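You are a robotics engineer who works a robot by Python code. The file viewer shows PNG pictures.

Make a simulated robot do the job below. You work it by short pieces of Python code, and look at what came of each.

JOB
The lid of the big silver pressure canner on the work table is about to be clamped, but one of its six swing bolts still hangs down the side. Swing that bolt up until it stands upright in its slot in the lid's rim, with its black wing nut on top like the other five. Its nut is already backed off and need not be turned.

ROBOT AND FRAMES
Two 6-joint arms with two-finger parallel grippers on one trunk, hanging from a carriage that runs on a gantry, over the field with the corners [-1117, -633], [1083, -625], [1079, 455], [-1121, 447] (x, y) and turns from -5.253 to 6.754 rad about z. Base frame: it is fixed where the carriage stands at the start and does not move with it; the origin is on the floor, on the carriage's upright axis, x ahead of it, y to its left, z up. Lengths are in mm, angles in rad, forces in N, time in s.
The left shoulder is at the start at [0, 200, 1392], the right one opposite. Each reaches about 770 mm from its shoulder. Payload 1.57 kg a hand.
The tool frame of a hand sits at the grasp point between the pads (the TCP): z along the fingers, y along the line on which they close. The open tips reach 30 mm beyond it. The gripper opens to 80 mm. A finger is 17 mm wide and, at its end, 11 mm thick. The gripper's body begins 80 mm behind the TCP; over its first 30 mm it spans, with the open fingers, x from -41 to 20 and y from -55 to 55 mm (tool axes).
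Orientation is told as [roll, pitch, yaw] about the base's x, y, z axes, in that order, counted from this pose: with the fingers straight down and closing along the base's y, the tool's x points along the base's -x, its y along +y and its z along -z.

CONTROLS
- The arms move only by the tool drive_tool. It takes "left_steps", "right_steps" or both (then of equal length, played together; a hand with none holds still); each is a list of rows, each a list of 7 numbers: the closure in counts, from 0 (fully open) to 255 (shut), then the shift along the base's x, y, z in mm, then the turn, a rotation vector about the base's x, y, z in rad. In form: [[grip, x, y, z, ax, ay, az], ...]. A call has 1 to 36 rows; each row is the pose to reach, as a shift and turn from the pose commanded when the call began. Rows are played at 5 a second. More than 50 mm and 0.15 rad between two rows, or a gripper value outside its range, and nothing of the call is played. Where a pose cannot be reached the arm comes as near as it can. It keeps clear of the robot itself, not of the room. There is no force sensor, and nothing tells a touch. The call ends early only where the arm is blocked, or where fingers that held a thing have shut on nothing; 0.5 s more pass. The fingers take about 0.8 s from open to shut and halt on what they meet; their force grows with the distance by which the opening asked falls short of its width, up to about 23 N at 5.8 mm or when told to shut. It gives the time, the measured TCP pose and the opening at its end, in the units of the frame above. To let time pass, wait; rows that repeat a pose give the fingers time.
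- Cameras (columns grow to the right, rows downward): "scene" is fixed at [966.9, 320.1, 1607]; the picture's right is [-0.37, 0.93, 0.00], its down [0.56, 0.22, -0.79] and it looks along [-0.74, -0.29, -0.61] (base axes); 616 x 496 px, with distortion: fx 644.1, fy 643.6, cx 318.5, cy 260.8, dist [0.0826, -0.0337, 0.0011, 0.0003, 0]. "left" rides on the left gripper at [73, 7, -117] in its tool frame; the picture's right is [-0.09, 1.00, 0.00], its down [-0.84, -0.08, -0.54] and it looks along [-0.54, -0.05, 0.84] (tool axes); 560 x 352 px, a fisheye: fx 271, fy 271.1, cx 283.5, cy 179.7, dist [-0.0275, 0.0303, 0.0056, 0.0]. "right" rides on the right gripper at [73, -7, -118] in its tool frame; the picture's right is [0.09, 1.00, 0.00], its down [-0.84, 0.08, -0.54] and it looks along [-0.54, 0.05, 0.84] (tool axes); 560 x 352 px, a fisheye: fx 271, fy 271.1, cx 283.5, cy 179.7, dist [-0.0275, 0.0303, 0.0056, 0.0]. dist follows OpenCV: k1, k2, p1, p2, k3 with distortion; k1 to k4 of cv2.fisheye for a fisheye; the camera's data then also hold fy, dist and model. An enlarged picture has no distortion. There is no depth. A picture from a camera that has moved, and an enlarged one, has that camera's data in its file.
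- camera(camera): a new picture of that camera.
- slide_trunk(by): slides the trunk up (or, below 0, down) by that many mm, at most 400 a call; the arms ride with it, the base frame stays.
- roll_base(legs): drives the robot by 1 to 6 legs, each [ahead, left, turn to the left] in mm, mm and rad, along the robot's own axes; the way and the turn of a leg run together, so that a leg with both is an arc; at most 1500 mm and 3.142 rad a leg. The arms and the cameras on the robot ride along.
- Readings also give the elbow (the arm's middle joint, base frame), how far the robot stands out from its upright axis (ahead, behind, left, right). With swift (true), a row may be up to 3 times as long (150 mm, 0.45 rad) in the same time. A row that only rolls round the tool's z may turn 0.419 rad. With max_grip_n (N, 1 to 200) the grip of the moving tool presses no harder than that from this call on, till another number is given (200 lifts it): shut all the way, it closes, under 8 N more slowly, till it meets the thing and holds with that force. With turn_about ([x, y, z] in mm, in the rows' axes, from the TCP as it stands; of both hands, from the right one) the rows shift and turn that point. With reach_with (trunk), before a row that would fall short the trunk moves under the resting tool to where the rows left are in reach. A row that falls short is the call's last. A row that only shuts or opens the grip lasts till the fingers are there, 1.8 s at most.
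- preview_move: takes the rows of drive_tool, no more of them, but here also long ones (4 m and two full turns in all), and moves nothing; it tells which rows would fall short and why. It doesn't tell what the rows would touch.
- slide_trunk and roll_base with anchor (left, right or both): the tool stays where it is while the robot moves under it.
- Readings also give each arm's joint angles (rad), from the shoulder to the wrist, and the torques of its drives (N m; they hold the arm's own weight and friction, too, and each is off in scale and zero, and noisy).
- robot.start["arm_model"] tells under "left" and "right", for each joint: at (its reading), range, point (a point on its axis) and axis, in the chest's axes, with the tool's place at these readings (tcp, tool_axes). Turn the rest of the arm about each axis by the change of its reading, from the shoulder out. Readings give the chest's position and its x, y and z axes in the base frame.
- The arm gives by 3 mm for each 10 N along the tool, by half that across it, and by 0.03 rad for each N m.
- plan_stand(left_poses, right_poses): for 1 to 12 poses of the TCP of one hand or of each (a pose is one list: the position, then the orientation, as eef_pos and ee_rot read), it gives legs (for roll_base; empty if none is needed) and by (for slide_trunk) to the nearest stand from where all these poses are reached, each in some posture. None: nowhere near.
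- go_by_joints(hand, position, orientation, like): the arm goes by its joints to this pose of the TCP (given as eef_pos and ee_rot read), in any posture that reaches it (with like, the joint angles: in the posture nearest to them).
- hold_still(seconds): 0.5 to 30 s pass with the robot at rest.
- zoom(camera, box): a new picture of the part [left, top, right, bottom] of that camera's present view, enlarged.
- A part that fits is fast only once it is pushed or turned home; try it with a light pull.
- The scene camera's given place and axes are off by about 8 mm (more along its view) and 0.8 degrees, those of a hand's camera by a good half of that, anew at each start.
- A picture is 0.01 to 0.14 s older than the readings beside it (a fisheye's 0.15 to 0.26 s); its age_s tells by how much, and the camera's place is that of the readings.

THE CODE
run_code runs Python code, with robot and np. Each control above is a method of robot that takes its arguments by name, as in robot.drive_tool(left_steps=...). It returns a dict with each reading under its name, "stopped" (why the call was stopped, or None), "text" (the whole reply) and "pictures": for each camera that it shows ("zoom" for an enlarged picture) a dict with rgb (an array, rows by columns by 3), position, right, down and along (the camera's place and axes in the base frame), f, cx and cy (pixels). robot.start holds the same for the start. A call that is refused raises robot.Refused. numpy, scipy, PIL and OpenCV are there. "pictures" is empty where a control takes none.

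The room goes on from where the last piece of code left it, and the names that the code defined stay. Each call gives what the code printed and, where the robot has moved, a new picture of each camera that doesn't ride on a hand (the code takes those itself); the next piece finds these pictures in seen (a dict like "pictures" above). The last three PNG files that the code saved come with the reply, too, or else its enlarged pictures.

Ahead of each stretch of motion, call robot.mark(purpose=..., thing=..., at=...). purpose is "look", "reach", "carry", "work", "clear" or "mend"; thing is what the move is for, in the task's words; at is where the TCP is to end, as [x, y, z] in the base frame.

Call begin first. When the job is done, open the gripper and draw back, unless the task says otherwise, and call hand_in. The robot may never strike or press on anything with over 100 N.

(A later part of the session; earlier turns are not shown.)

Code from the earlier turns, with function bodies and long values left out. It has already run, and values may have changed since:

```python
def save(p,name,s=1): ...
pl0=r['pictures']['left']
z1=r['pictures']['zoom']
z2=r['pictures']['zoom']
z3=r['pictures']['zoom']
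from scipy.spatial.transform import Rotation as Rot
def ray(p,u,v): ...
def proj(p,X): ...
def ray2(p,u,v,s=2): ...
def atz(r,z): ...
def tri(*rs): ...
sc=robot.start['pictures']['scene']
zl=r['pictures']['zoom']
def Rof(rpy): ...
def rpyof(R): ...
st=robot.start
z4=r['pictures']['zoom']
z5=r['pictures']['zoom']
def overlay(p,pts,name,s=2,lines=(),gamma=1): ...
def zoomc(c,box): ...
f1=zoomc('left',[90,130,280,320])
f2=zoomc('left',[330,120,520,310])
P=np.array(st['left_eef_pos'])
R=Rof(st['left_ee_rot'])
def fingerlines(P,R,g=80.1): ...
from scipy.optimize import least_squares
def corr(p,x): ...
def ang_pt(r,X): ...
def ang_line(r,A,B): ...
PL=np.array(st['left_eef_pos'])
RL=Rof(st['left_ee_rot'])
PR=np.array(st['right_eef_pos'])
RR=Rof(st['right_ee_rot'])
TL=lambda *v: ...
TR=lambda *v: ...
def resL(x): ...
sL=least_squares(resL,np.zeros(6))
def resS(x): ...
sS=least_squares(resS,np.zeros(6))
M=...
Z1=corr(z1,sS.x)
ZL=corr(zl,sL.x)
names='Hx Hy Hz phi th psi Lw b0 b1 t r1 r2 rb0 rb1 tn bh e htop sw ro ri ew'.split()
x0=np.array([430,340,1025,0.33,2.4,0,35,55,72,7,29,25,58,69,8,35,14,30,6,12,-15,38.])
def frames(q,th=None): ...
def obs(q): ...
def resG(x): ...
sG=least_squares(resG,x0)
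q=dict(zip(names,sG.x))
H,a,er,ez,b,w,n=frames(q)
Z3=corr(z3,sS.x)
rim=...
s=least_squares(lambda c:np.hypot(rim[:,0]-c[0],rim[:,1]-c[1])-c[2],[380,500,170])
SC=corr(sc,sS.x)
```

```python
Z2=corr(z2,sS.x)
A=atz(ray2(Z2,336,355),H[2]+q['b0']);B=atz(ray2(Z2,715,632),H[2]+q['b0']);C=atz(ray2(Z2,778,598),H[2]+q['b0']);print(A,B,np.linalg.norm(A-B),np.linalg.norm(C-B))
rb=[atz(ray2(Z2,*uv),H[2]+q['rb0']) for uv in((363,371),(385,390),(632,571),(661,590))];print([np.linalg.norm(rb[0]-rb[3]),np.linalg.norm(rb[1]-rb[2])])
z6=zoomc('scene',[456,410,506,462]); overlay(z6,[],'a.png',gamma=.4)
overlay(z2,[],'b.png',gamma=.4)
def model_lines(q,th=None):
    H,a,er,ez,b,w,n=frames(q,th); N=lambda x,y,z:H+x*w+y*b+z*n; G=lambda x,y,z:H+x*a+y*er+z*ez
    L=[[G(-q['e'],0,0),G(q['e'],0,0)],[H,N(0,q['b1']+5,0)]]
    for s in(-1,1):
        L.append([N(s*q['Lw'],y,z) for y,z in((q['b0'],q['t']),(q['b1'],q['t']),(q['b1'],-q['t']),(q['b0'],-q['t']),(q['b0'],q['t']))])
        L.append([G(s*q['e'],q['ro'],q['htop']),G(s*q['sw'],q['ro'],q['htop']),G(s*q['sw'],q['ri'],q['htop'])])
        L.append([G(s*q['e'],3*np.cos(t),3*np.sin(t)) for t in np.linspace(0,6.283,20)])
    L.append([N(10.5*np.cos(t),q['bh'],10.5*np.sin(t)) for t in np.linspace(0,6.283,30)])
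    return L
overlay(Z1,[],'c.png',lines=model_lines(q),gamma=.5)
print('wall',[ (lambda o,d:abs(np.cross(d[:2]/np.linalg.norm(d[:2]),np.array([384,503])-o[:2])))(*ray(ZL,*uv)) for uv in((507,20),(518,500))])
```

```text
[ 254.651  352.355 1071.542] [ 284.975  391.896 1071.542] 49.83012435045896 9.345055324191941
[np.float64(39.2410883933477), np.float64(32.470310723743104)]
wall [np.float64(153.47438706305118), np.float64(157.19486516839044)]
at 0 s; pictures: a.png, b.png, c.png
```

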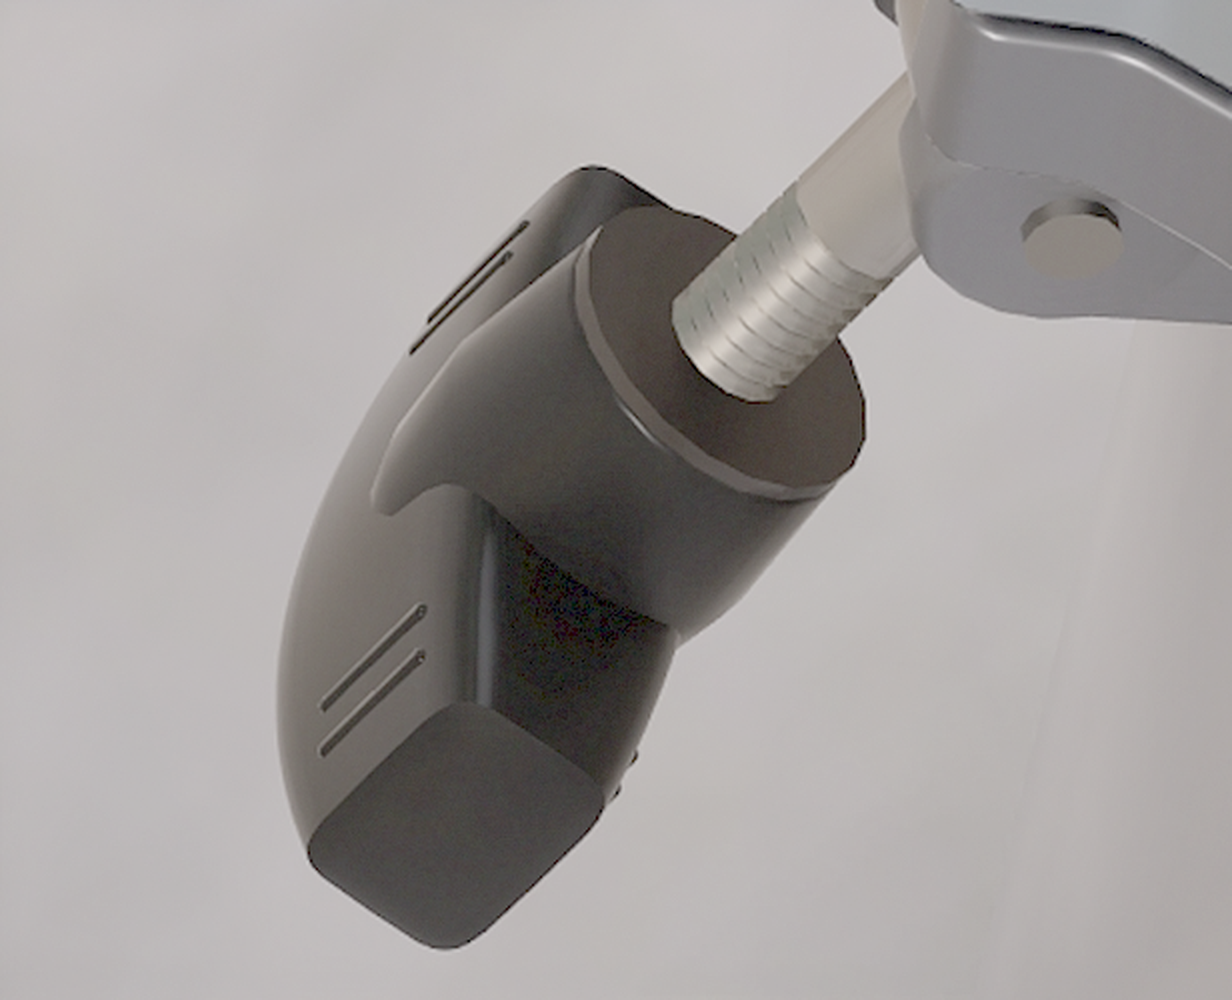

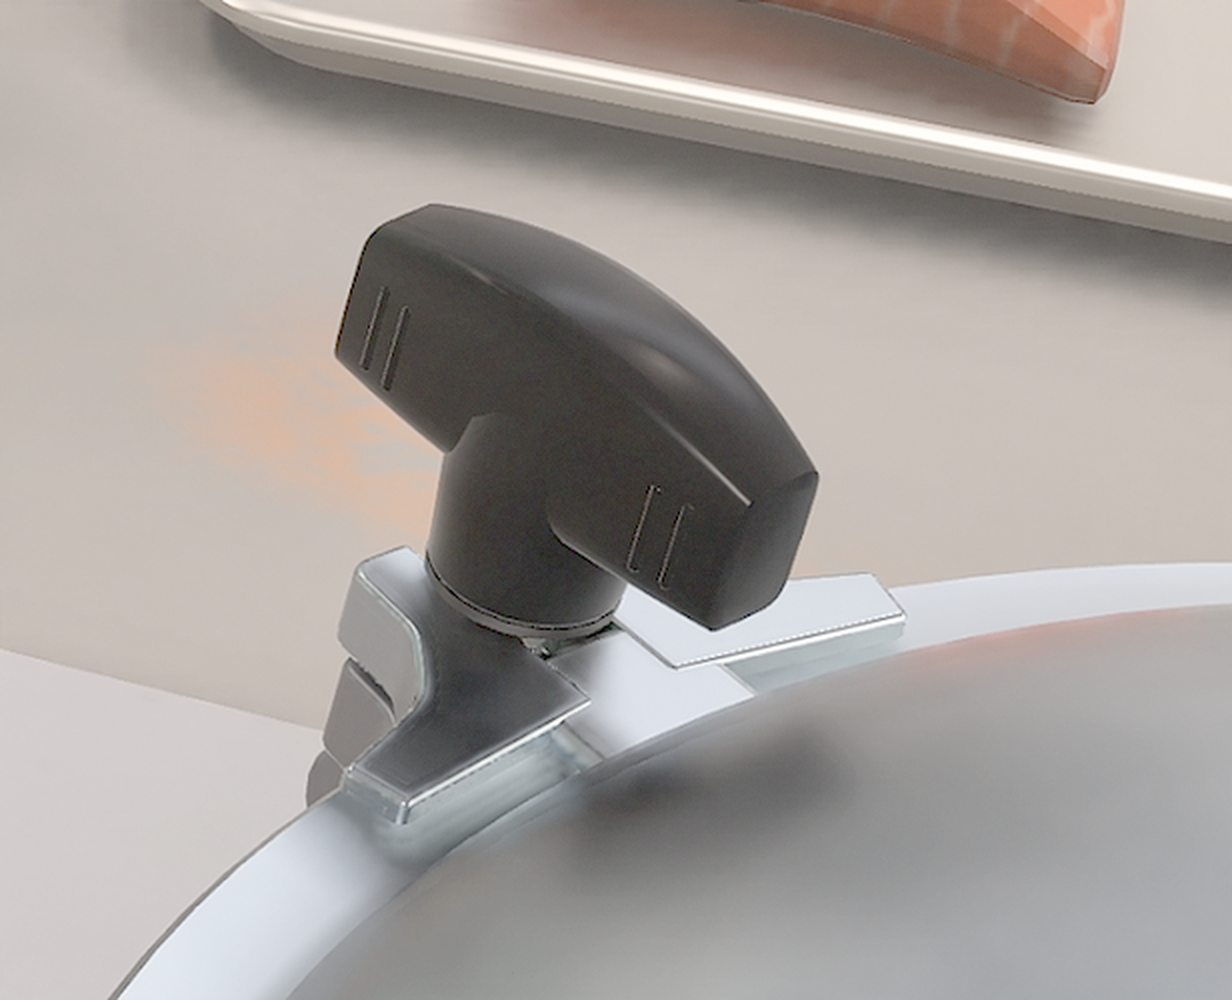

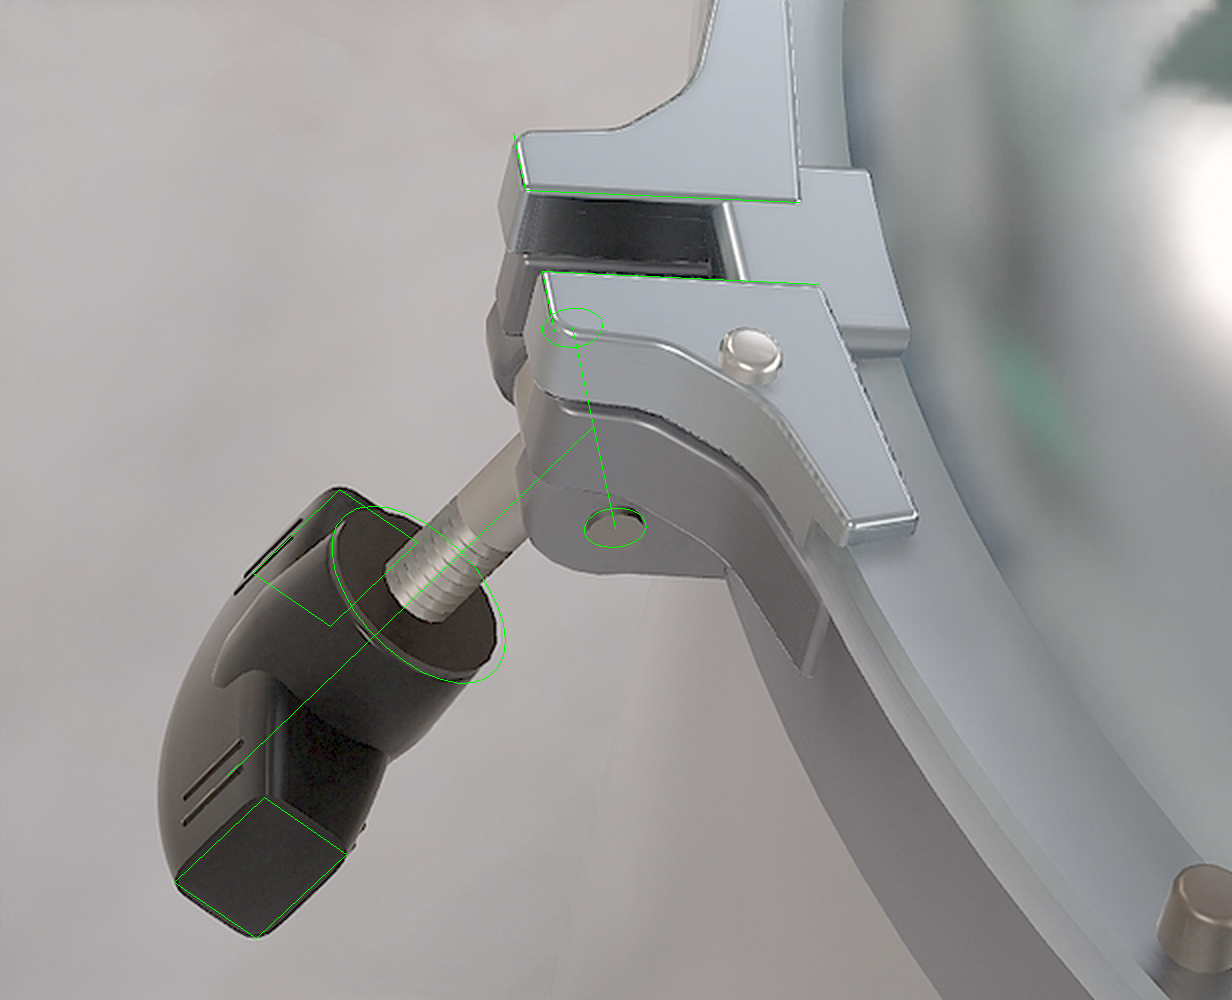

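```python
am=st['arm_model']['left']; CH=np.array(st['chest position'])
def fk(j,ch=CH):
    T=np.eye(4); pts=[]
    for i in range(7):
        ax=np.array(am['axis'][i]); p=np.array(am['point'][i]); pts.append(T[:3,:3]@p+T[:3,3]+ch)
        if np.linalg.norm(ax)<.5: continue
        Rr=Rot.from_rotvec(ax*(j[i]-am['at'][i])).as_matrix(); A=np.eye(4);A[:3,:3]=Rr;A[:3,3]=p-Rr@p; T=T@A
    return T[:3,:3]@np.array(am['tcp'])+T[:3,3]+ch, T[:3,:3]@np.array(am['tool_axes']).T, pts
def ik(P,R,j0,ch=CH):
    def f(j):
        p,r,_=fk(j,ch); return np.r_[(p-P)/200,Rot.from_matrix(r@R.T).as_rotvec(),(j-j0)*1e-3]
    s=least_squares(f,j0); return s.x,np.abs(s.fun[:6]).max()
def gpose(th,gam=0.2,pt=0.03,bc=51.,nc=-1.3,past=7.,back=0.,q_=None):
    H,a,er,ez,b,w,n=frames(q_ or q,th); n0=np.cross(b,a); wt=np.cos(pt)*a+np.sin(pt)*n0
    z=np.cos(gam)*wt-np.sin(gam)*b; x=np.cos(gam)*b+np.sin(gam)*wt
    return H+bc*b+nc*n0-(30-past+back)*z, np.stack([x,np.cross(z,x),z],1)
CC=np.array([384,504.])
def clear(P,R):
    g=np.array([[x,y,z] for x in np.linspace(-41,20,6) for y in np.linspace(-55,55,11) for z in(-80,-95,-110,-130,-150)])
    X=P+g@R.T; r=np.hypot(*(X[:,:2]-CC).T)
    d=np.minimum(np.hypot(np.maximum(r-156,0),np.maximum(X[:,2]-1058,0)),np.hypot(np.maximum(r-167,0),np.maximum(np.abs(X[:,2]-1040)-12,0)))
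    nn=np.array([[251+t*34,355+t*42,z] for t in np.linspace(0,1,5) for z in(1030,1060,1075,1090)])
    return round(d.min()),round(np.linalg.norm(X[:,None]-nn,axis=2).min()-8)
for gam,ch in((0.2,CH),(0.2,CH+[-100,-60,0]),(0.15,CH)):
    print(gam,ch)
    j=np.array([0,0,0,1,0,0.6,0.])
    for th,bk in [(q['th'],70)]+[(t,0) for t in np.linspace(q['th'],0,9)]+[(0,60)]:
        P,R=gpose(th,gam,back=bk); j,e=ik(P,R,j,ch); print(round(th,2),bk,P.round(),j.round(2),round(e,3),fk(j,ch)[2][3].round(),clear(P,R))
```

```text
0.2 [  -0.4    0.  1391.8]
2.69 70 [361. 284. 963.] [ 0.01 -0.15 -0.    1.08  0.46  0.9   0.08] 0.0 [ -13.  199. 1087.] (68, 72)
2.69 0 [425. 309. 977.] [ 0.13  0.03 -0.    0.96  0.35  0.81  0.16] 0.0 [  43.  205. 1090.] (17, 70)
2.36 0 [430. 294. 987.] [ 0.    0.01 -0.    1.08  0.65  0.77  0.23] 0.0 [  36.  200. 1089.] (33, 90)
2.02 0 [ 433.  284. 1002.] [-0.09 -0.02 -0.    1.24  0.94  0.73  0.26] 0.0 [  27.  197. 1088.] (52, 104)
1.68 0 [ 435.  278. 1020.] [-0.13 -0.05 -0.    1.42  1.24  0.69  0.28] 0.0 [  18.  197. 1088.] (66, 110)
1.35 0 [ 435.  279. 1038.] [-0.14 -0.08 -0.    1.6   1.53  0.66  0.29] 0.0 [   9.  198. 1087.] (62, 98)
1.01 0 [ 433.  285. 1056.] [-0.1  -0.11 -0.    1.76  1.83  0.62  0.29] 0.0 [   1.  199. 1087.] (52, 78)
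0.67 0 [ 429.  296. 1070.] [-0.02 -0.13 -0.    1.9   2.16  0.59  0.29] 0.0 [  -7.  200. 1087.] (39, 57)
0.34 0 [ 424.  311. 1079.] [ 0.1  -0.15 -0.    2.    2.52  0.55  0.26] 0.0 [ -13.  198. 1087.] (24, 37)
0.0 0 [ 419.  329. 1083.] [ 0.25 -0.16 -0.    2.04  2.94  0.52  0.19] 0.0 [ -16.  196. 1087.] (7, 20)
0 60 [ 363.  308. 1095.] [ 0.21 -0.35 -0.    2.25  2.88  0.54  0.26] 0.0 [ -72.  184. 1096.] (48, 20)
0.2 [-100.4  -60.  1391.8]
2.69 70 [361. 284. 963.] [0.24 0.33 0.   0.42 0.16 1.03 0.35] 0.0 [  25.  170. 1116.] (68, 72)
2.69 0 [425. 309. 977.] [0.27 0.53 0.   0.25 0.13 0.93 0.36] 0.054 [  74.  188. 1147.] (17, 70)
2.36 0 [430. 294. 987.] [0.18 0.54 0.   0.25 0.31 0.94 0.57] 0.026 [  82.  173. 1150.] (33, 90)
2.02 0 [ 433.  284. 1002.] [0.12 0.44 0.   0.56 0.54 0.77 0.68] 0.0 [  57.  158. 1132.] (52, 104)
1.68 0 [ 435.  278. 1020.] [0.08 0.33 0.   0.91 0.88 0.57 0.65] 0.0 [  29.  150. 1116.] (66, 110)
1.35 0 [ 435.  279. 1038.] [0.08 0.27 0.   1.15 1.3  0.46 0.53] 0.0 [  13.  149. 1109.] (62, 98)
1.01 0 [ 433.  285. 1056.] [0.11 0.24 0.   1.34 1.8  0.41 0.34] 0.0 [   3.  151. 1105.] (52, 78)
0.67 0 [ 429.  296. 1070.] [0.17 0.22 0.   1.48 2.3  0.4  0.17] 0.0 [  -4.  156. 1103.] (39, 57)
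0.34 0 [ 424.  311. 1079.] [0.25 0.21 0.   1.58 2.74 0.42 0.05] 0.0 [  -8.  163. 1102.] (24, 37)
0.0 0 [ 419.  329. 1083.] [ 0.35  0.21  0.    1.61  3.14  0.45 -0.  ] 0.0 [ -11.  172. 1102.] (7, 20)
0 60 [ 363.  308. 1095.] [ 0.35  0.02  0.    1.9   3.14  0.55 -0.  ] 0.0 [ -62.  154. 1090.] (48, 20)
0.15 [  -0.4    0.  1391.8]
2.69 70 [360. 285. 967.] [ 0.05 -0.2   0.    1.21  0.44  0.77  0.08] 0.0 [ -29.  198. 1088.] (66, 63)
2.69 0 [425. 310. 978.] [ 0.15 -0.01  0.    1.07  0.33  0.69  0.16] 0.0 [  29.  204. 1089.] (14, 63)
2.36 0 [429. 295. 988.] [ 0.03 -0.03  0.    1.17  0.62  0.67  0.23] 0.0 [  25.  200. 1088.] (29, 82)
2.02 0 [ 433.  285. 1002.] [-0.05 -0.05  0.    1.3   0.91  0.63  0.28] 0.0 [  18.  199. 1088.] (47, 96)
1.68 0 [ 435.  279. 1020.] [-0.09 -0.07  0.    1.45  1.19  0.6   0.31] 0.0 [  10.  199. 1087.] (61, 102)
1.35 0 [ 434.  280. 1038.] [-0.09 -0.1   0.    1.61  1.48  0.57  0.34] 0.0 [   3.  199. 1087.] (56, 91)
1.01 0 [ 432.  286. 1055.] [-0.06 -0.12  0.    1.75  1.78  0.53  0.35] 0.0 [  -5.  200. 1087.] (46, 71)
0.67 0 [ 429.  297. 1069.] [ 0.01 -0.15  0.    1.87  2.1   0.5   0.35] 0.0 [ -12.  199. 1087.] (34, 52)
0.34 0 [ 424.  312. 1078.] [ 0.12 -0.16  0.    1.96  2.47  0.45  0.32] 0.0 [ -17.  198. 1088.] (18, 34)
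0.0 0 [ 418.  329. 1082.] [ 0.25 -0.17  0.    2.    2.89  0.42  0.24] 0.0 [ -19.  195. 1088.] (2, 19)
0 60 [ 363.  308. 1091.] [ 0.21 -0.37  0.    2.2   2.8   0.43  0.33] 0.0 [ -77.  183. 1097.] (45, 19)
at 0 s; pictures: none, as the robot has not moved
```

```python
def rows_from(cur,poses,grips):
    P0=np.array(cur[0]);Rc=cur[1]
    return [[int(round(g))]+[float(v) for v in (P-P0)]+[float(v) for v in Rot.from_matrix(R@Rc.T).as_rotvec()] for (P,R),g in zip(poses,grips)]
def steps(rows):
    a=np.array([[0]*7]+rows,float)
    return np.linalg.norm(np.diff(a[:,1:4],axis=0),axis=1).max(), max((Rot.from_rotvec(a[i+1,4:])*Rot.from_rotvec(a[i,4:]).inv()).magnitude() for i in range(len(rows)))
sm=lambda t:(lambda t:t*t*(3-2*t))(np.clip(t,0,1))
def swingpose(th,back=0.):
    u=sm((q['th']-th)/2.0)
    return gpose(th,0.2,pt=0.03+0.27*u,nc=-1.3*(1-u),back=back)
j=np.array([0,0,0,1,0,0.6,0.])
for th,bk in [(t,0) for t in np.linspace(q['th'],0,9)]+[(0,60)]:
    P,R=swingpose(th,bk); j,e=ik(P,R,j); print(round(th,2),bk,P.round(),j.round(2),round(e,3),clear(P,R))
Ppre,Rpre=swingpose(q['th'],65)
j0=np.array(st['left_joint angles']); jp,_=ik(Ppre,Rpre,np.array([0,0,0,1,0,0.6,0.]))
off=PL-fk(j0)[0]
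N=13; path=[]
H,a,er,ez,b,w,n=frames(q)
nut=np.array([H+x*w+y*b for x in np.linspace(-25,25,11) for y in(45,60)])
for i in range(1,N+1):
    t=i/N; s=0.4*t+0.6*sm(t); jj=j0+(jp-j0)*s
    P,R,_=fk(jj); P=P+off*(1-s); path.append((P,R))
    g=80-40*min(1,t*1.5)
    F=np.array([P+R@[x,y*(g/2+d),z] for x in(-8.5,8.5) for y in(-1,1) for d in(0,14) for z in np.linspace(-80,30,12)])
    print(P.round(),jj.round(2),'nut',round(np.linalg.norm(F[:,None]-nut,axis=2).min()-8),clear(P,R))
rows=rows_from((PL,RL),path,[128*min(1,(i+1)/N*1.5) for i in range(N)]); print(steps(rows))
print(robot.preview_move(left_steps=rows)['text'])
full=path+[swingpose(q['th'],30)]+[swingpose(t) for t in np.linspace(q['th'],-0.05,21)]+[swingpose(0,50)]
print(robot.preview_move(left_steps=rows_from((PL,RL),full,[128]*len(full)))['text'])
```

```text
2.69 0 [425. 309. 977.] [0.13 0.03 0.   0.96 0.35 0.81 0.16] 0.0 (17, 70)
2.36 0 [430. 295. 987.] [0.02 0.02 0.   1.05 0.59 0.78 0.28] 0.0 (31, 90)
2.02 0 [ 433.  284. 1001.] [-0.06  0.01 -0.    1.14  0.75  0.78  0.46] 0.0 (47, 104)
1.68 0 [ 435.  279. 1017.] [-0.11  0.   -0.    1.21  0.9   0.81  0.65] 0.0 (65, 109)
1.35 0 [ 436.  278. 1035.] [-0.16  0.    0.    1.3   1.07  0.85  0.81] 0.0 (66, 102)
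1.01 0 [ 435.  283. 1052.] [-0.19 -0.    0.    1.44  1.29  0.87  0.9 ] 0.0 (59, 95)
0.67 0 [ 431.  293. 1067.] [-0.18 -0.03  0.    1.63  1.56  0.86  0.92] 0.0 (50, 85)
0.34 0 [ 427.  307. 1078.] [-0.12 -0.06  0.    1.82  1.87  0.83  0.9 ] 0.0 (40, 73)
0.0 0 [ 421.  324. 1083.] [-0.01 -0.08  0.    1.97  2.21  0.81  0.89] 0.0 (30, 61)
0 60 [ 373.  290. 1095.] [-0.19 -0.22  0.    2.15  2.11  0.97  0.96] 0.0 (82, 63)
[ 522.  196. 1036.] [ 0.    0.21  0.    1.71  0.02 -0.88  0.  ] nut 83 (90, 159)
[ 524.  193. 1030.] [ 0.    0.19  0.    1.67  0.05 -0.77  0.01] nut 83 (88, 159)
[ 524.  191. 1023.] [ 0.    0.16  0.    1.62  0.08 -0.64  0.02] nut 81 (87, 158)
[ 521.  190. 1014.] [ 0.01  0.13  0.    1.56  0.12 -0.48  0.02] nut 78 (85, 154)
[ 515.  193. 1006.] [ 0.01  0.1   0.    1.5   0.16 -0.31  0.03] nut 74 (80, 148)
[505. 199. 998.] [ 0.01  0.06  0.    1.44  0.2  -0.13  0.04] nut 68 (73, 137)
[490. 209. 990.] [0.01 0.02 0.   1.37 0.25 0.06 0.05] nut 58 (66, 117)
[471. 223. 983.] [ 0.02 -0.01  0.    1.31  0.29  0.24  0.06] nut 46 (60, 98)
[449. 238. 977.] [ 0.02 -0.05  0.    1.25  0.34  0.41  0.07] nut 29 (58, 85)
[425. 253. 972.] [ 0.02 -0.08  0.    1.19  0.38  0.57  0.07] nut 12 (54, 82)
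[402. 267. 968.] [ 0.02 -0.1   0.    1.14  0.41  0.71  0.08] nut -2 (55, 79)
[381. 278. 966.] [ 0.02 -0.12  0.    1.1   0.44  0.82  0.09] nut 13 (59, 75)
[366. 286. 964.] [ 0.03 -0.14  0.    1.08  0.45  0.89  0.09] nut 28 (64, 71)
(np.float64(28.783119766358357), 0.1049700062460275)
every row is in reach
left hand would fall short: row 33 (row 33: joint 4 at its end (1 is at the shoulder); short by 8.0 mm and 4.957 rad; another posture of the arm reaches the last pose; with reach_with the robot looks for a place from which the rows are in reach)
at 0 s; pictures: scene
```

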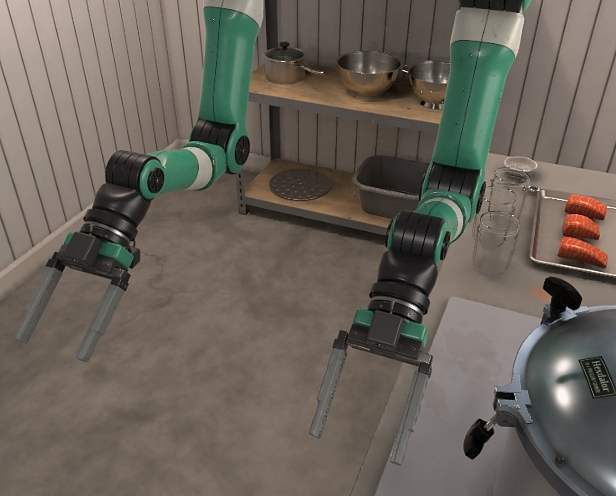

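```python
def rows_from(cur,poses,grips):
    P0=np.array(cur[0]);Rc=cur[1]; out=[]; last=np.zeros(3)
    for (P,R),g in zip(poses,grips):
        v=Rot.from_matrix(R@Rc.T).as_rotvec(); m=np.linalg.norm(v)
        if m>1e-6:
            v2=v*(1-2*np.pi/m)
            if np.linalg.norm(v2-last)<np.linalg.norm(v-last): v=v2
        last=v; out.append([int(round(g))]+[float(t) for t in P-P0]+[float(t) for t in v])
    return out
Ppre,Rpre=swingpose(q['th'],65)
N=13; path=[]
for i in range(1,N+1):
    t=i/N; s=0.4*t+0.6*sm(t); jj=j0+(jp-j0)*s
    jj[4]=jp[4]*s**3; jj[6]=(jp[4]*np.cos(jp[5])+jp[6])*s-jj[4]*np.cos(jj[5]); jj[0]=jp[0]*s-0.045*np.sin(np.pi*t**5)
    P,R,_=fk(jj); P=P+off*(1-s)
    if i==N: P,R=Ppre,Rpre
    path.append((P,R))
    g=80-40*min(1,t*1.5)
    F=np.array([P+R@[x,y*(g/2+d),z] for x in(-8.5,8.5) for y in(-1,1) for d in(0,14) for z in np.linspace(-80,30,12)])
    print(P.round(),jj.round(2),'nut',round(np.linalg.norm(F[:,None]-nut,axis=2).min()-8),clear(P,R))
rows=rows_from((PL,RL),path,[124*min(1,(i+1)/N*1.5) for i in range(N)]); print(steps(rows))
full=path+[swingpose(q['th'],30)]+[swingpose(t) for t in np.linspace(q['th'],-0.05,21)]+[swingpose(0,50)]
print(robot.preview_move(left_steps=rows_from((PL,RL),full,[128]*len(full)))['text'])
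```

```text
[ 522.  200. 1036.] [ 0.    0.21  0.    1.71  0.   -0.88  0.02] nut 80 (88, 158)
[ 524.  200. 1030.] [ 0.    0.19  0.    1.67  0.   -0.77  0.04] nut 77 (85, 157)
[ 524.  201. 1022.] [ 0.    0.16  0.    1.62  0.   -0.64  0.06] nut 74 (83, 154)
[ 521.  202. 1014.] [ 0.01  0.13  0.    1.56  0.01 -0.48  0.09] nut 70 (81, 150)
[ 515.  202. 1005.] [ 0.01  0.1   0.    1.5   0.02 -0.31  0.11] nut 66 (78, 144)
[505. 202. 998.] [ 0.01  0.06  0.    1.44  0.04 -0.13  0.13] nut 65 (74, 136)
[490. 204. 991.] [0.01 0.02 0.   1.37 0.08 0.06 0.13] nut 64 (72, 122)
[472. 208. 985.] [ 0.   -0.01  0.    1.31  0.12  0.24  0.12] nut 61 (70, 106)
[451. 215. 980.] [-0.   -0.05  0.    1.25  0.19  0.41  0.11] nut 54 (70, 95)
[429. 225. 976.] [-0.01 -0.08  0.    1.19  0.26  0.57  0.09] nut 42 (73, 91)
[406. 238. 972.] [-0.02 -0.1   0.    1.14  0.33  0.71  0.09] nut 26 (72, 90)
[385. 258. 968.] [-0.01 -0.12  0.    1.1   0.4   0.82  0.08] nut 14 (69, 82)
[366. 286. 964.] [ 0.03 -0.14  0.    1.08  0.45  0.89  0.09] nut 28 (64, 71)
(np.float64(33.99149141225297), 0.10382630381664552)
every row is in reach
at 0 s; pictures: scene
```

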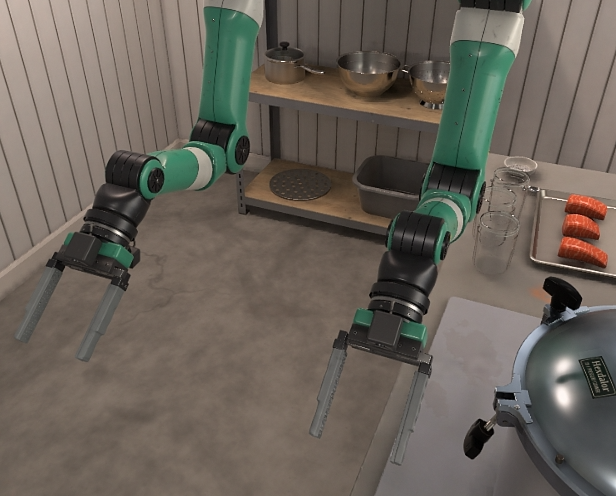

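```python
def lerp(A,B,t): return A[0]+(B[0]-A[0])*t, Rot.from_rotvec(Rot.from_matrix(B[1]@A[1].T).as_rotvec()*t).as_matrix()@A[1]
mid=lerp(path[-2],path[-1],0.65); mid=(mid[0]+[-3,-1,0],mid[1])
p2=path[:-2]+[(path[-2][0]+[-3,-2,0],path[-2][1]),mid,path[-1]]
rows=rows_from((PL,RL),p2,[124*min(1,(i+1)/9) for i in range(len(p2))]); print(steps(rows))
robot.mark(purpose='reach',thing='wing nut of the hanging swing bolt',at=[float(v) for v in swingpose(q['th'])[0]])
r1=robot.drive_tool(left_steps=rows); print(r1['text']); cmd=(Ppre,Rpre); print(Ppre,rpyof(Rpre))
pl1=robot.camera(camera='left')['pictures']['left']
overlay(corr(pl1,sL.x),[],'a.png',lines=model_lines(q),gamma=.6)
uv=proj(corr(pl1,sL.x),H+25*b)[0]; print(uv)
zl1=zoomc('left',[int(uv[0]-85),int(uv[1]-85),int(uv[0]+85),int(uv[1]+85)])
overlay(corr(zl1,sL.x),[],'b.png',lines=model_lines(q)+fingerlines(np.array(r1['left_eef_pos']),Rof(r1['left_ee_rot']),r1['left_finger_gap']),gamma=.55)
```

```text
(np.float64(30.149212205650972), 0.09490256413072594)
clock: 3.4
left_eef_pos: [364.2, 286.6, 962.9]
left_ee_rot: [-1.986, -1.081, 2.319]
left_finger_gap: 41.1
left_joint angles: [0.035, -0.14, 0.0, 1.068, 0.435, 0.895, 0.105]
left_joint torques: [-0.65, 3.48, 0.0, 3.5, -0.18, 1.06, 0.05]
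left_elbow: [-5.8, 199.2, 1087.8]
right_eef_pos: [518.8, -199.8, 1041.6]
right_ee_rot: [-0.003, -1.0, 0.0]
right_finger_gap: 80.2
right_joint angles: [0.0, 0.223, 0.0, 1.737, 0.0, -0.96, 0.0]
right_joint torques: [0.61, 11.99, -0.8, 5.05, -0.04, 0.87, 0.04]
right_elbow: [98.6, -200.8, 1104.3]
left joints allow a turn about the tool's z of: [2.967, -2.793]
trunk travel left (down, up): [-551.0, 85.0]
robot x, y, heading: [-0.6, -3.8, -0.003]
stands out: [549.0, 94.0, 327.0, 263.0]
chest position: [-0.4, 0.0, 1391.8]
chest axes: [[1.0, 0.0, 0.0], [0.0, 1.0, 0.0], [0.0, 0.0, 1.0]]
[365.661 285.578 964.329] [-1.986 -1.076  2.321]
[289.359 142.622]
at 3 s; pictures: scene, a.png, b.png
```

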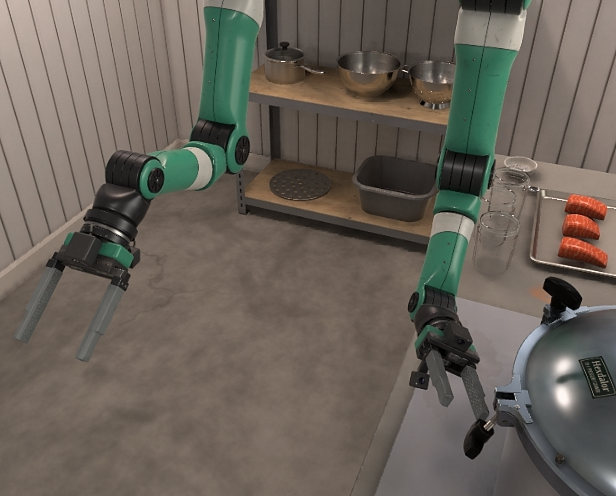

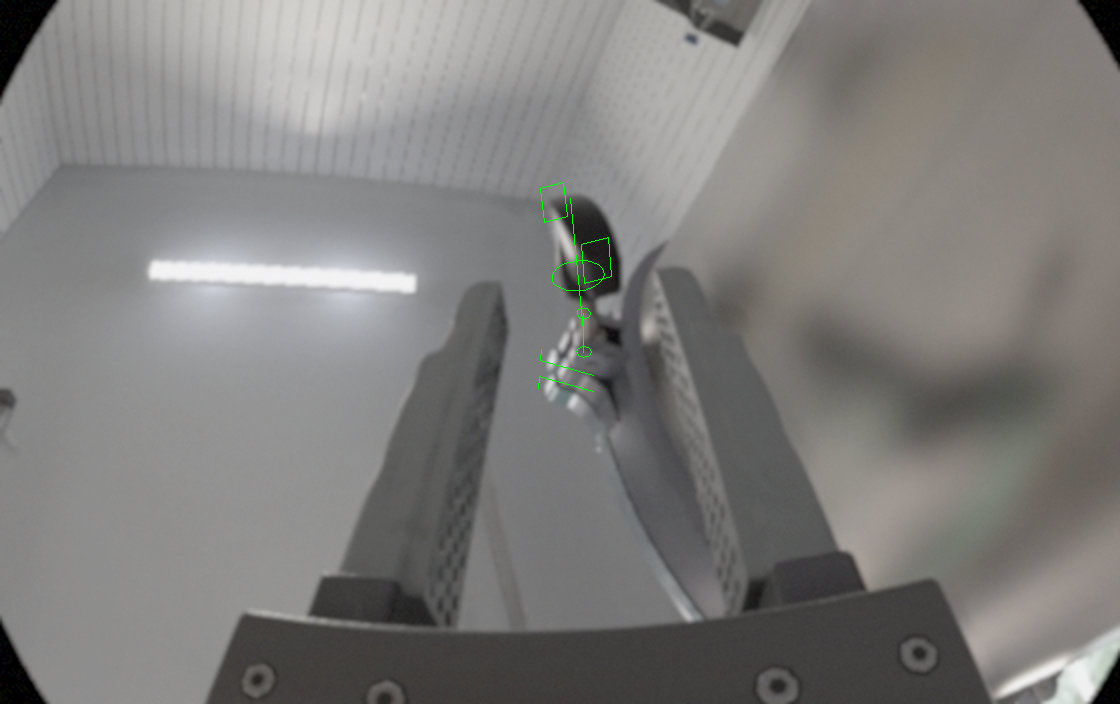

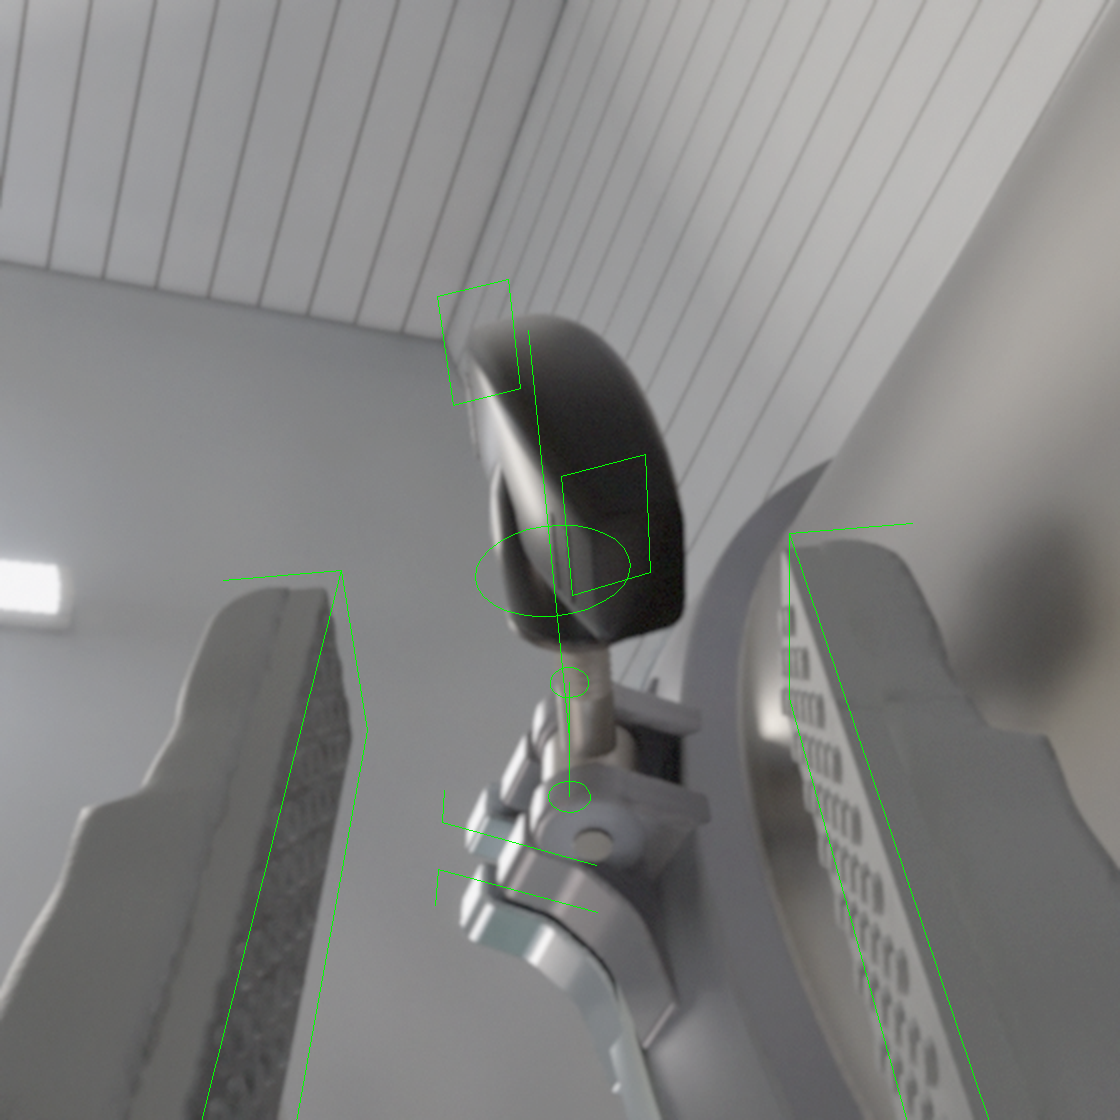

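```python
def intool(p,r):
    P=np.array(r['left_eef_pos']);R=Rof(r['left_ee_rot'])
    return R.T@(p['position']-P), R.T@np.stack([p['right'],p['down'],p['along']],1)
rc=robot.camera(camera='left'); print(rc['text'][:300])
print(intool(pl0,st)); print(intool(pl1,r1)); print(intool(zl1,r1), zl1['f'])
zl2=zoomc('left',[250,85,340,225]); overlay(zl2,[],'a.png',gamma=.45); print(zl2['f'],zl2['position'],pl1['position'])
zs2=zoomc('scene',[420,360,540,465]); overlay(corr(zs2,sS.x),[],'b.png',gamma=.6,lines=fingerlines(np.array(r1['left_eef_pos']),Rof(r1['left_ee_rot']),r1['left_finger_gap']))
```

```text
taken
(array([  75.045,    8.9  , -117.358]), array([[-0.093, -0.836, -0.541],
       [ 0.996, -0.078, -0.051],
       [ 0.   , -0.544,  0.839]]))
(array([  74.66 ,    7.901, -119.184]), array([[-0.09 , -0.836, -0.541],
       [ 0.996, -0.074, -0.051],
       [ 0.003, -0.543,  0.839]]))
(array([  74.66 ,    7.901, -119.184]), array([[-0.09 , -0.836, -0.541],
       [ 0.996, -0.074, -0.051],
       [ 0.003, -0.543,  0.839]])) 794.8
1030.9 [277.3 224.6 871. ] [277.3 224.6 871. ]
at 3 s; pictures: a.png, b.png
```

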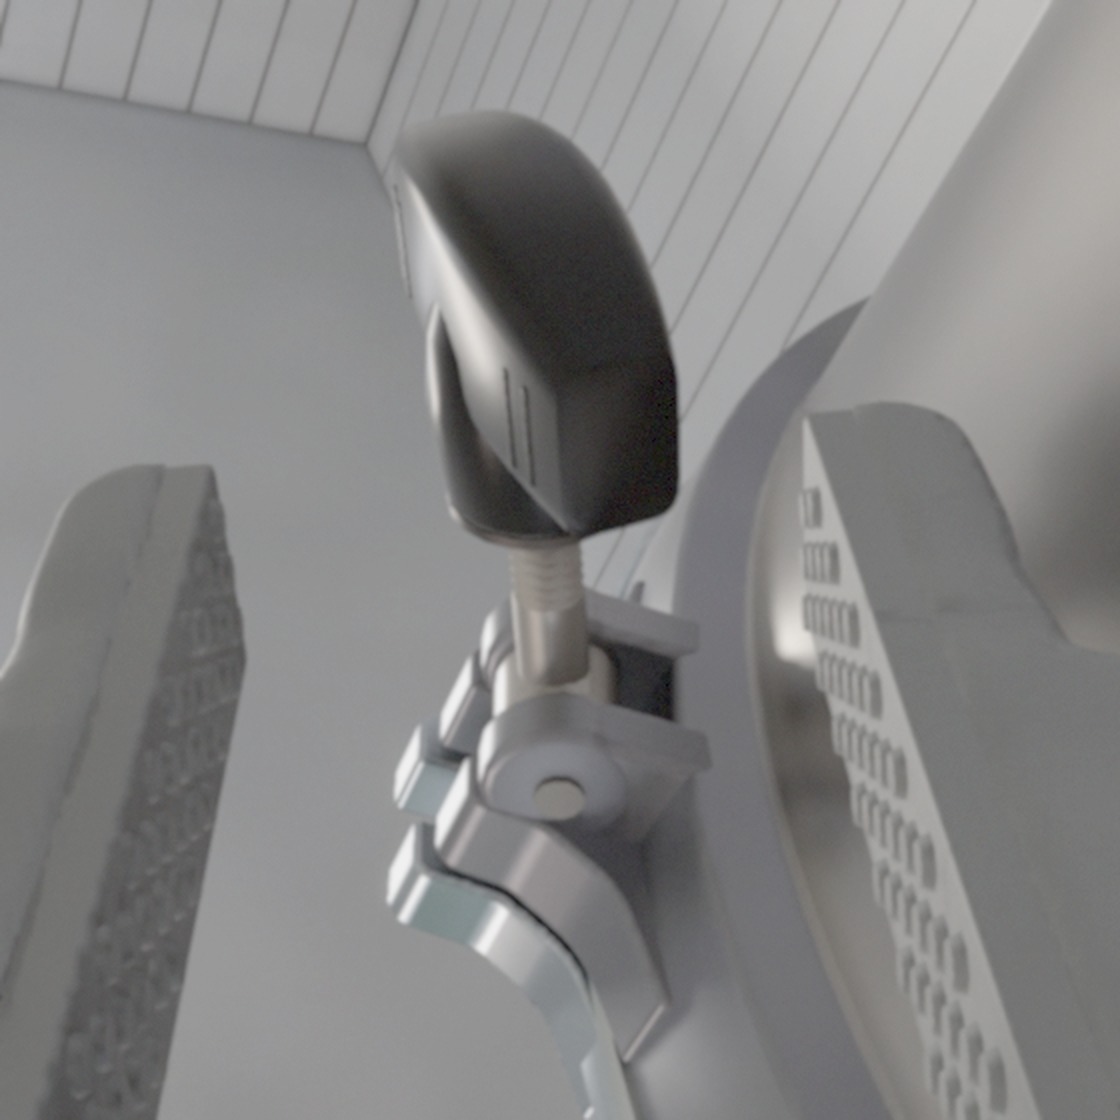

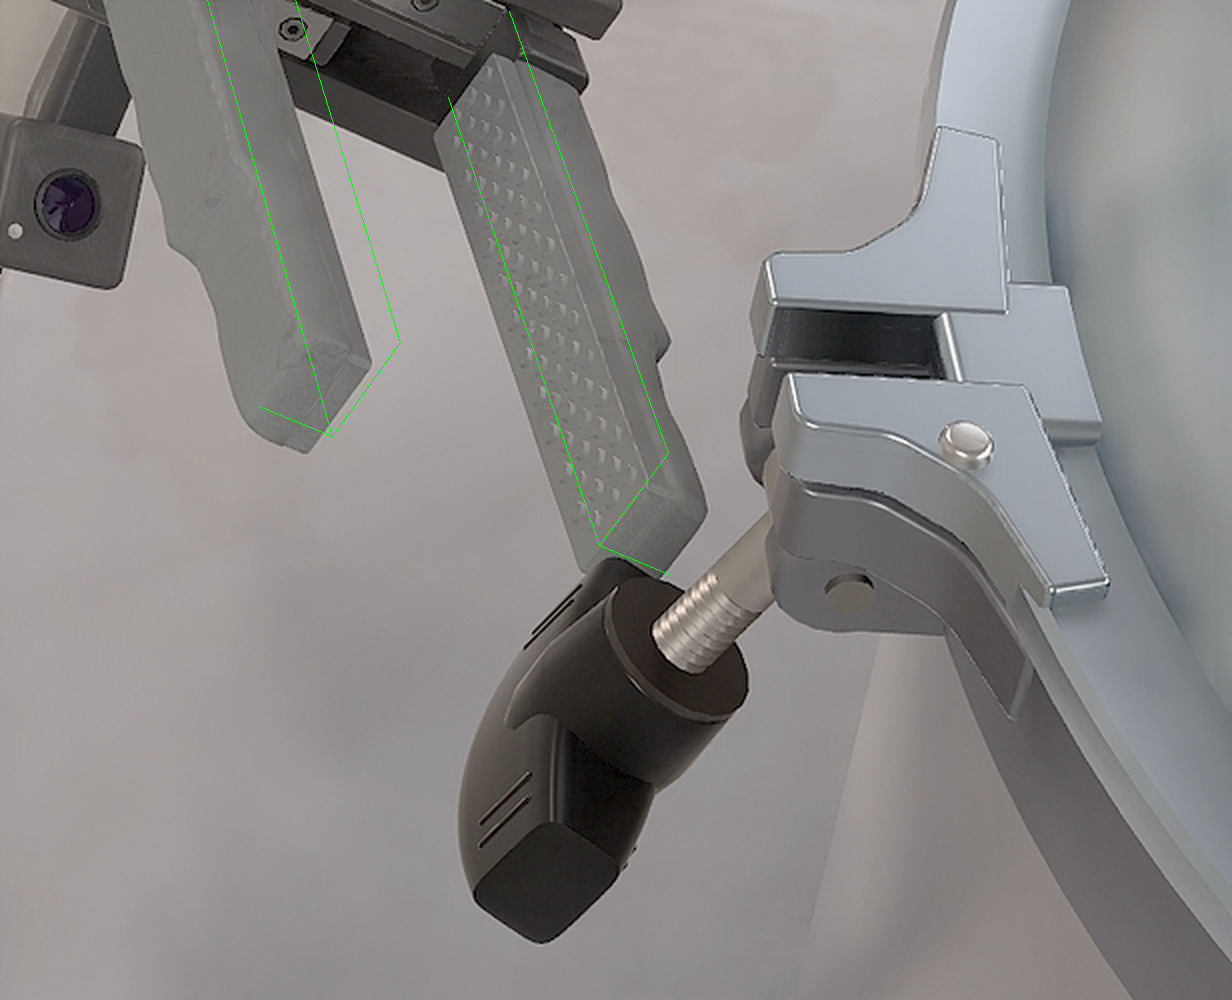

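```python
cpos=(intool(pl0,st)[0]+intool(pl1,r1)[0]+np.array([73,7,-117])*2)/4
U,_,Vt=np.linalg.svd(intool(pl0,st)[1]+intool(pl1,r1)[1]); cR=U@Vt
def handcam(p,P,R,x):
    d=dict(p); d['position']=P+R@cpos; d['right'],d['down'],d['along']=(R@cR).T; return corr(d,x)
def posefrom(p,r):
    Rr=Rof(r['left_ee_rot']); return (np.array(r['left_eef_pos'])+p['position']-Rr@cpos)/2,Rr
def adj(PR_,x): return PR_[0]+x[:3],Rot.from_rotvec(x[3:]).as_matrix()@PR_[1]
T0=posefrom(pl0,st);T1=posefrom(pl1,r1)
def resA(x,detail=False):
    xs,xl,d0,d1,dr=[x[6*i:6*i+6] for i in range(5)]; tip=30+x[30]; hw=8.5+x[31]; dg=x[32]; qq=dict(zip(names,x[33:]))
    A0=adj(T0,d0);A1=adj(T1,d1);AR=adj((PR,RR),dr)
    F=lambda A,sx,sy,g,z=None:A[0]+A[1]@np.array([sx*hw,sy*(g/2+dg),tip if z is None else z])
    H,a,er,ez,b,w,n=frames(qq); N=lambda x,y,z:H+x*w+y*b+z*n; G=lambda x,y,z:H+x*a+y*er+z*ez; k=qq
    o=[]
    def add(c,uv,X,s,sc_=2):
        cc,d=ray2(c,*uv,s=sc_); o.extend(np.cross(d,X-cc)/s)
    c=handcam(f1,*A0,xl); add(c,(843,126),F(A0,1,-1,80),.3); add(c,(871,231),F(A0,-1,-1,80),.3)
    o.append(ang_line(ray2(c,597,930),F(A0,-1,-1,80),F(A0,-1,-1,80,0))/.006); o.append(ang_line(ray2(c,470,858),F(A0,1,-1,80),F(A0,1,-1,80,0))/.008)
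    c2=handcam(f2,*A0,xl); add(c2,(125,180),F(A0,1,1,80),.4); add(c2,(115,274),F(A0,-1,1,80),.3)
    o.append(ang_line(ray2(c2,415,853),F(A0,-1,1,80),F(A0,-1,1,80,0))/.006); o.append(ang_line(ray2(c2,500,790),F(A0,1,1,80),F(A0,1,1,80,0))/.008)
    c3=handcam(zl1,*A1,xl)
    for cc,p_,q_ in((c,(200,0),(261,810)),(c2,(1052,0),(1113,770)),(c2,(877,0),(949,900)),(c3,(86,0),(48,265)),(c3,(290,0),(209,296))):
        nn=np.cross(ray2(cc,*p_)[1],ray2(cc,*q_)[1]); o.append(nn[2]/np.linalg.norm(nn)/0.004)
    c=handcam(zl2,*A1,xl)
    for uv,X,s in[((212,465),F(A1,1,-1,41.1),.3),((246,660),F(A1,-1,-1,41.1),.3),((805,415),F(A1,1,1,41.1),.3),((559,798),G(-k['e'],0,0),.3),
        ((526,387),N(-k['r1'],k['rb1'],k['tn']),.3),((533,485),N(-k['r1'],k['rb0'],k['tn']),.3),((506,369),N(-k['r2'],k['rb1'],k['tn']+.4),.3),((515,468),N(-k['r2'],k['rb0'],k['tn']+.4),.3),
        ((396,187),N(k['r2'],k['rb1'],k['tn']+.4),.5),((410,297),N(k['r2'],k['rb0'],k['tn']+.4),.5),
        ((556,378),N(-k['Lw'],k['b1'],k['t']),.6),((570,540),N(-k['Lw'],k['b0'],k['t']),.6),((680,508),N(-k['Lw'],k['b0'],-k['t']),.6),((674,355),N(-k['Lw'],k['b1'],-k['t']),.6),
        ((390,918),G(-k['e'],k['ro'],k['htop']),.8),((389,873),G(-k['sw'],k['ro'],k['htop']),.8),((397,808),G(k['sw'],k['ro'],k['htop']),.8)]: add(c,uv,X,s)
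    c=corr(z4,xs)
    for uv,X in(((240,607),F(A0,-1,-1,80)),((265,624),F(A0,1,-1,80)),((880,818),F(A0,-1,1,80)),((890,833),F(A0,1,1,80))): add(c,uv,X,.4)
    c=corr(z5,xs)
    for uv,X in(((193,665),F(AR,-1,-1,80)),((263,695),F(AR,1,-1,80)),((699,829),F(AR,-1,1,80))): add(c,uv,X,.4)
    c=corr(zs2,xs)
    for uv,X in(((372,362),F(A1,-1,-1,41.1)),((306,455),F(A1,1,-1,41.1)),((643,480),F(A1,-1,1,41.1)),((580,570),F(A1,1,1,41.1))): add(c,uv,X,.4)
    global Z1,ZL
    Z1=corr(z1,xs); ZL=handcam(zl,*A0,xl)
    for (cc,d),X in obs(qq): o.extend(np.cross(d,X-cc)/.4)
    m=len(o)
    sp=np.array([.8,.8,.8,.002,.002,.002])
    o+=list(xs/[7,7,20,.012,.012,.012])+list(xl/[4,4,12,.008,.008,.008])+list(d0/sp)+list(d1/sp)+list(dr/sp/1.3)+[x[30]/1.,x[31]/.3,x[32]/.4]+list((x[33:]-x0)*1e-3)
    return np.array(o)
sA=least_squares(resA,np.r_[sS.x,sL.x,np.zeros(21),sG.x],x_scale='jac')
print(sA.x[:33].round(4)); qA=dict(zip(names,sA.x[33:])); print({k:round(float(v),2) for k,v in qA.items()}); print(np.sqrt(np.mean(sA.fun**2)),np.abs(sA.fun).max())
print(np.sqrt(np.diag(np.linalg.inv(sA.jac.T@sA.jac)))[33:39])
xs=sA.x[:6];xl=sA.x[6:12];A1=adj(T1,sA.x[18:24]); print(A1[0],Ppre)
overlay(handcam(zl2,*A1,xl),[],'a.png',lines=model_lines(qA)+fingerlines(*A1,41.1),gamma=.5)
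overlay(corr(zs2,xs),[],'b.png',lines=model_lines(qA)+fingerlines(*A1,41.1),gamma=.5)
```

```text
[ 3.518  1.302  2.851  0.009  0.003 -0.007 -3.697 -0.765 12.303  0.005 -0.005 -0.003 -1.85   0.608 -0.092  0.    -0.     0.001  1.571 -0.495  0.169 -0.
 -0.    -0.002  0.49  -0.268 -0.103  0.    -0.     0.001 -0.004 -0.37   0.84 ]
{'Hx': 433.99, 'Hy': 339.65, 'Hz': 1027.28, 'phi': 0.32, 'th': 2.7, 'psi': 0.34, 'Lw': 25.17, 'b0': 44.56, 'b1': 60.98, 't': 5.03, 'r1': 20.27, 'r2': 16.92, 'rb0': 47.52, 'rb1': 58.28, 'tn': 7.11, 'bh': 31.42, 'e': 13.49, 'htop': 27.41, 'sw': 5.31, 'ro': 10.84, 'ri': -16.3, 'ew': 38.0}
0.7690617371798977 5.7438021760930535
[1.04  0.757 0.82  0.011 0.007 0.012]
[365.156 285.786 962.555] [365.661 285.578 964.329]
at 3 s; pictures: a.png, b.png
```

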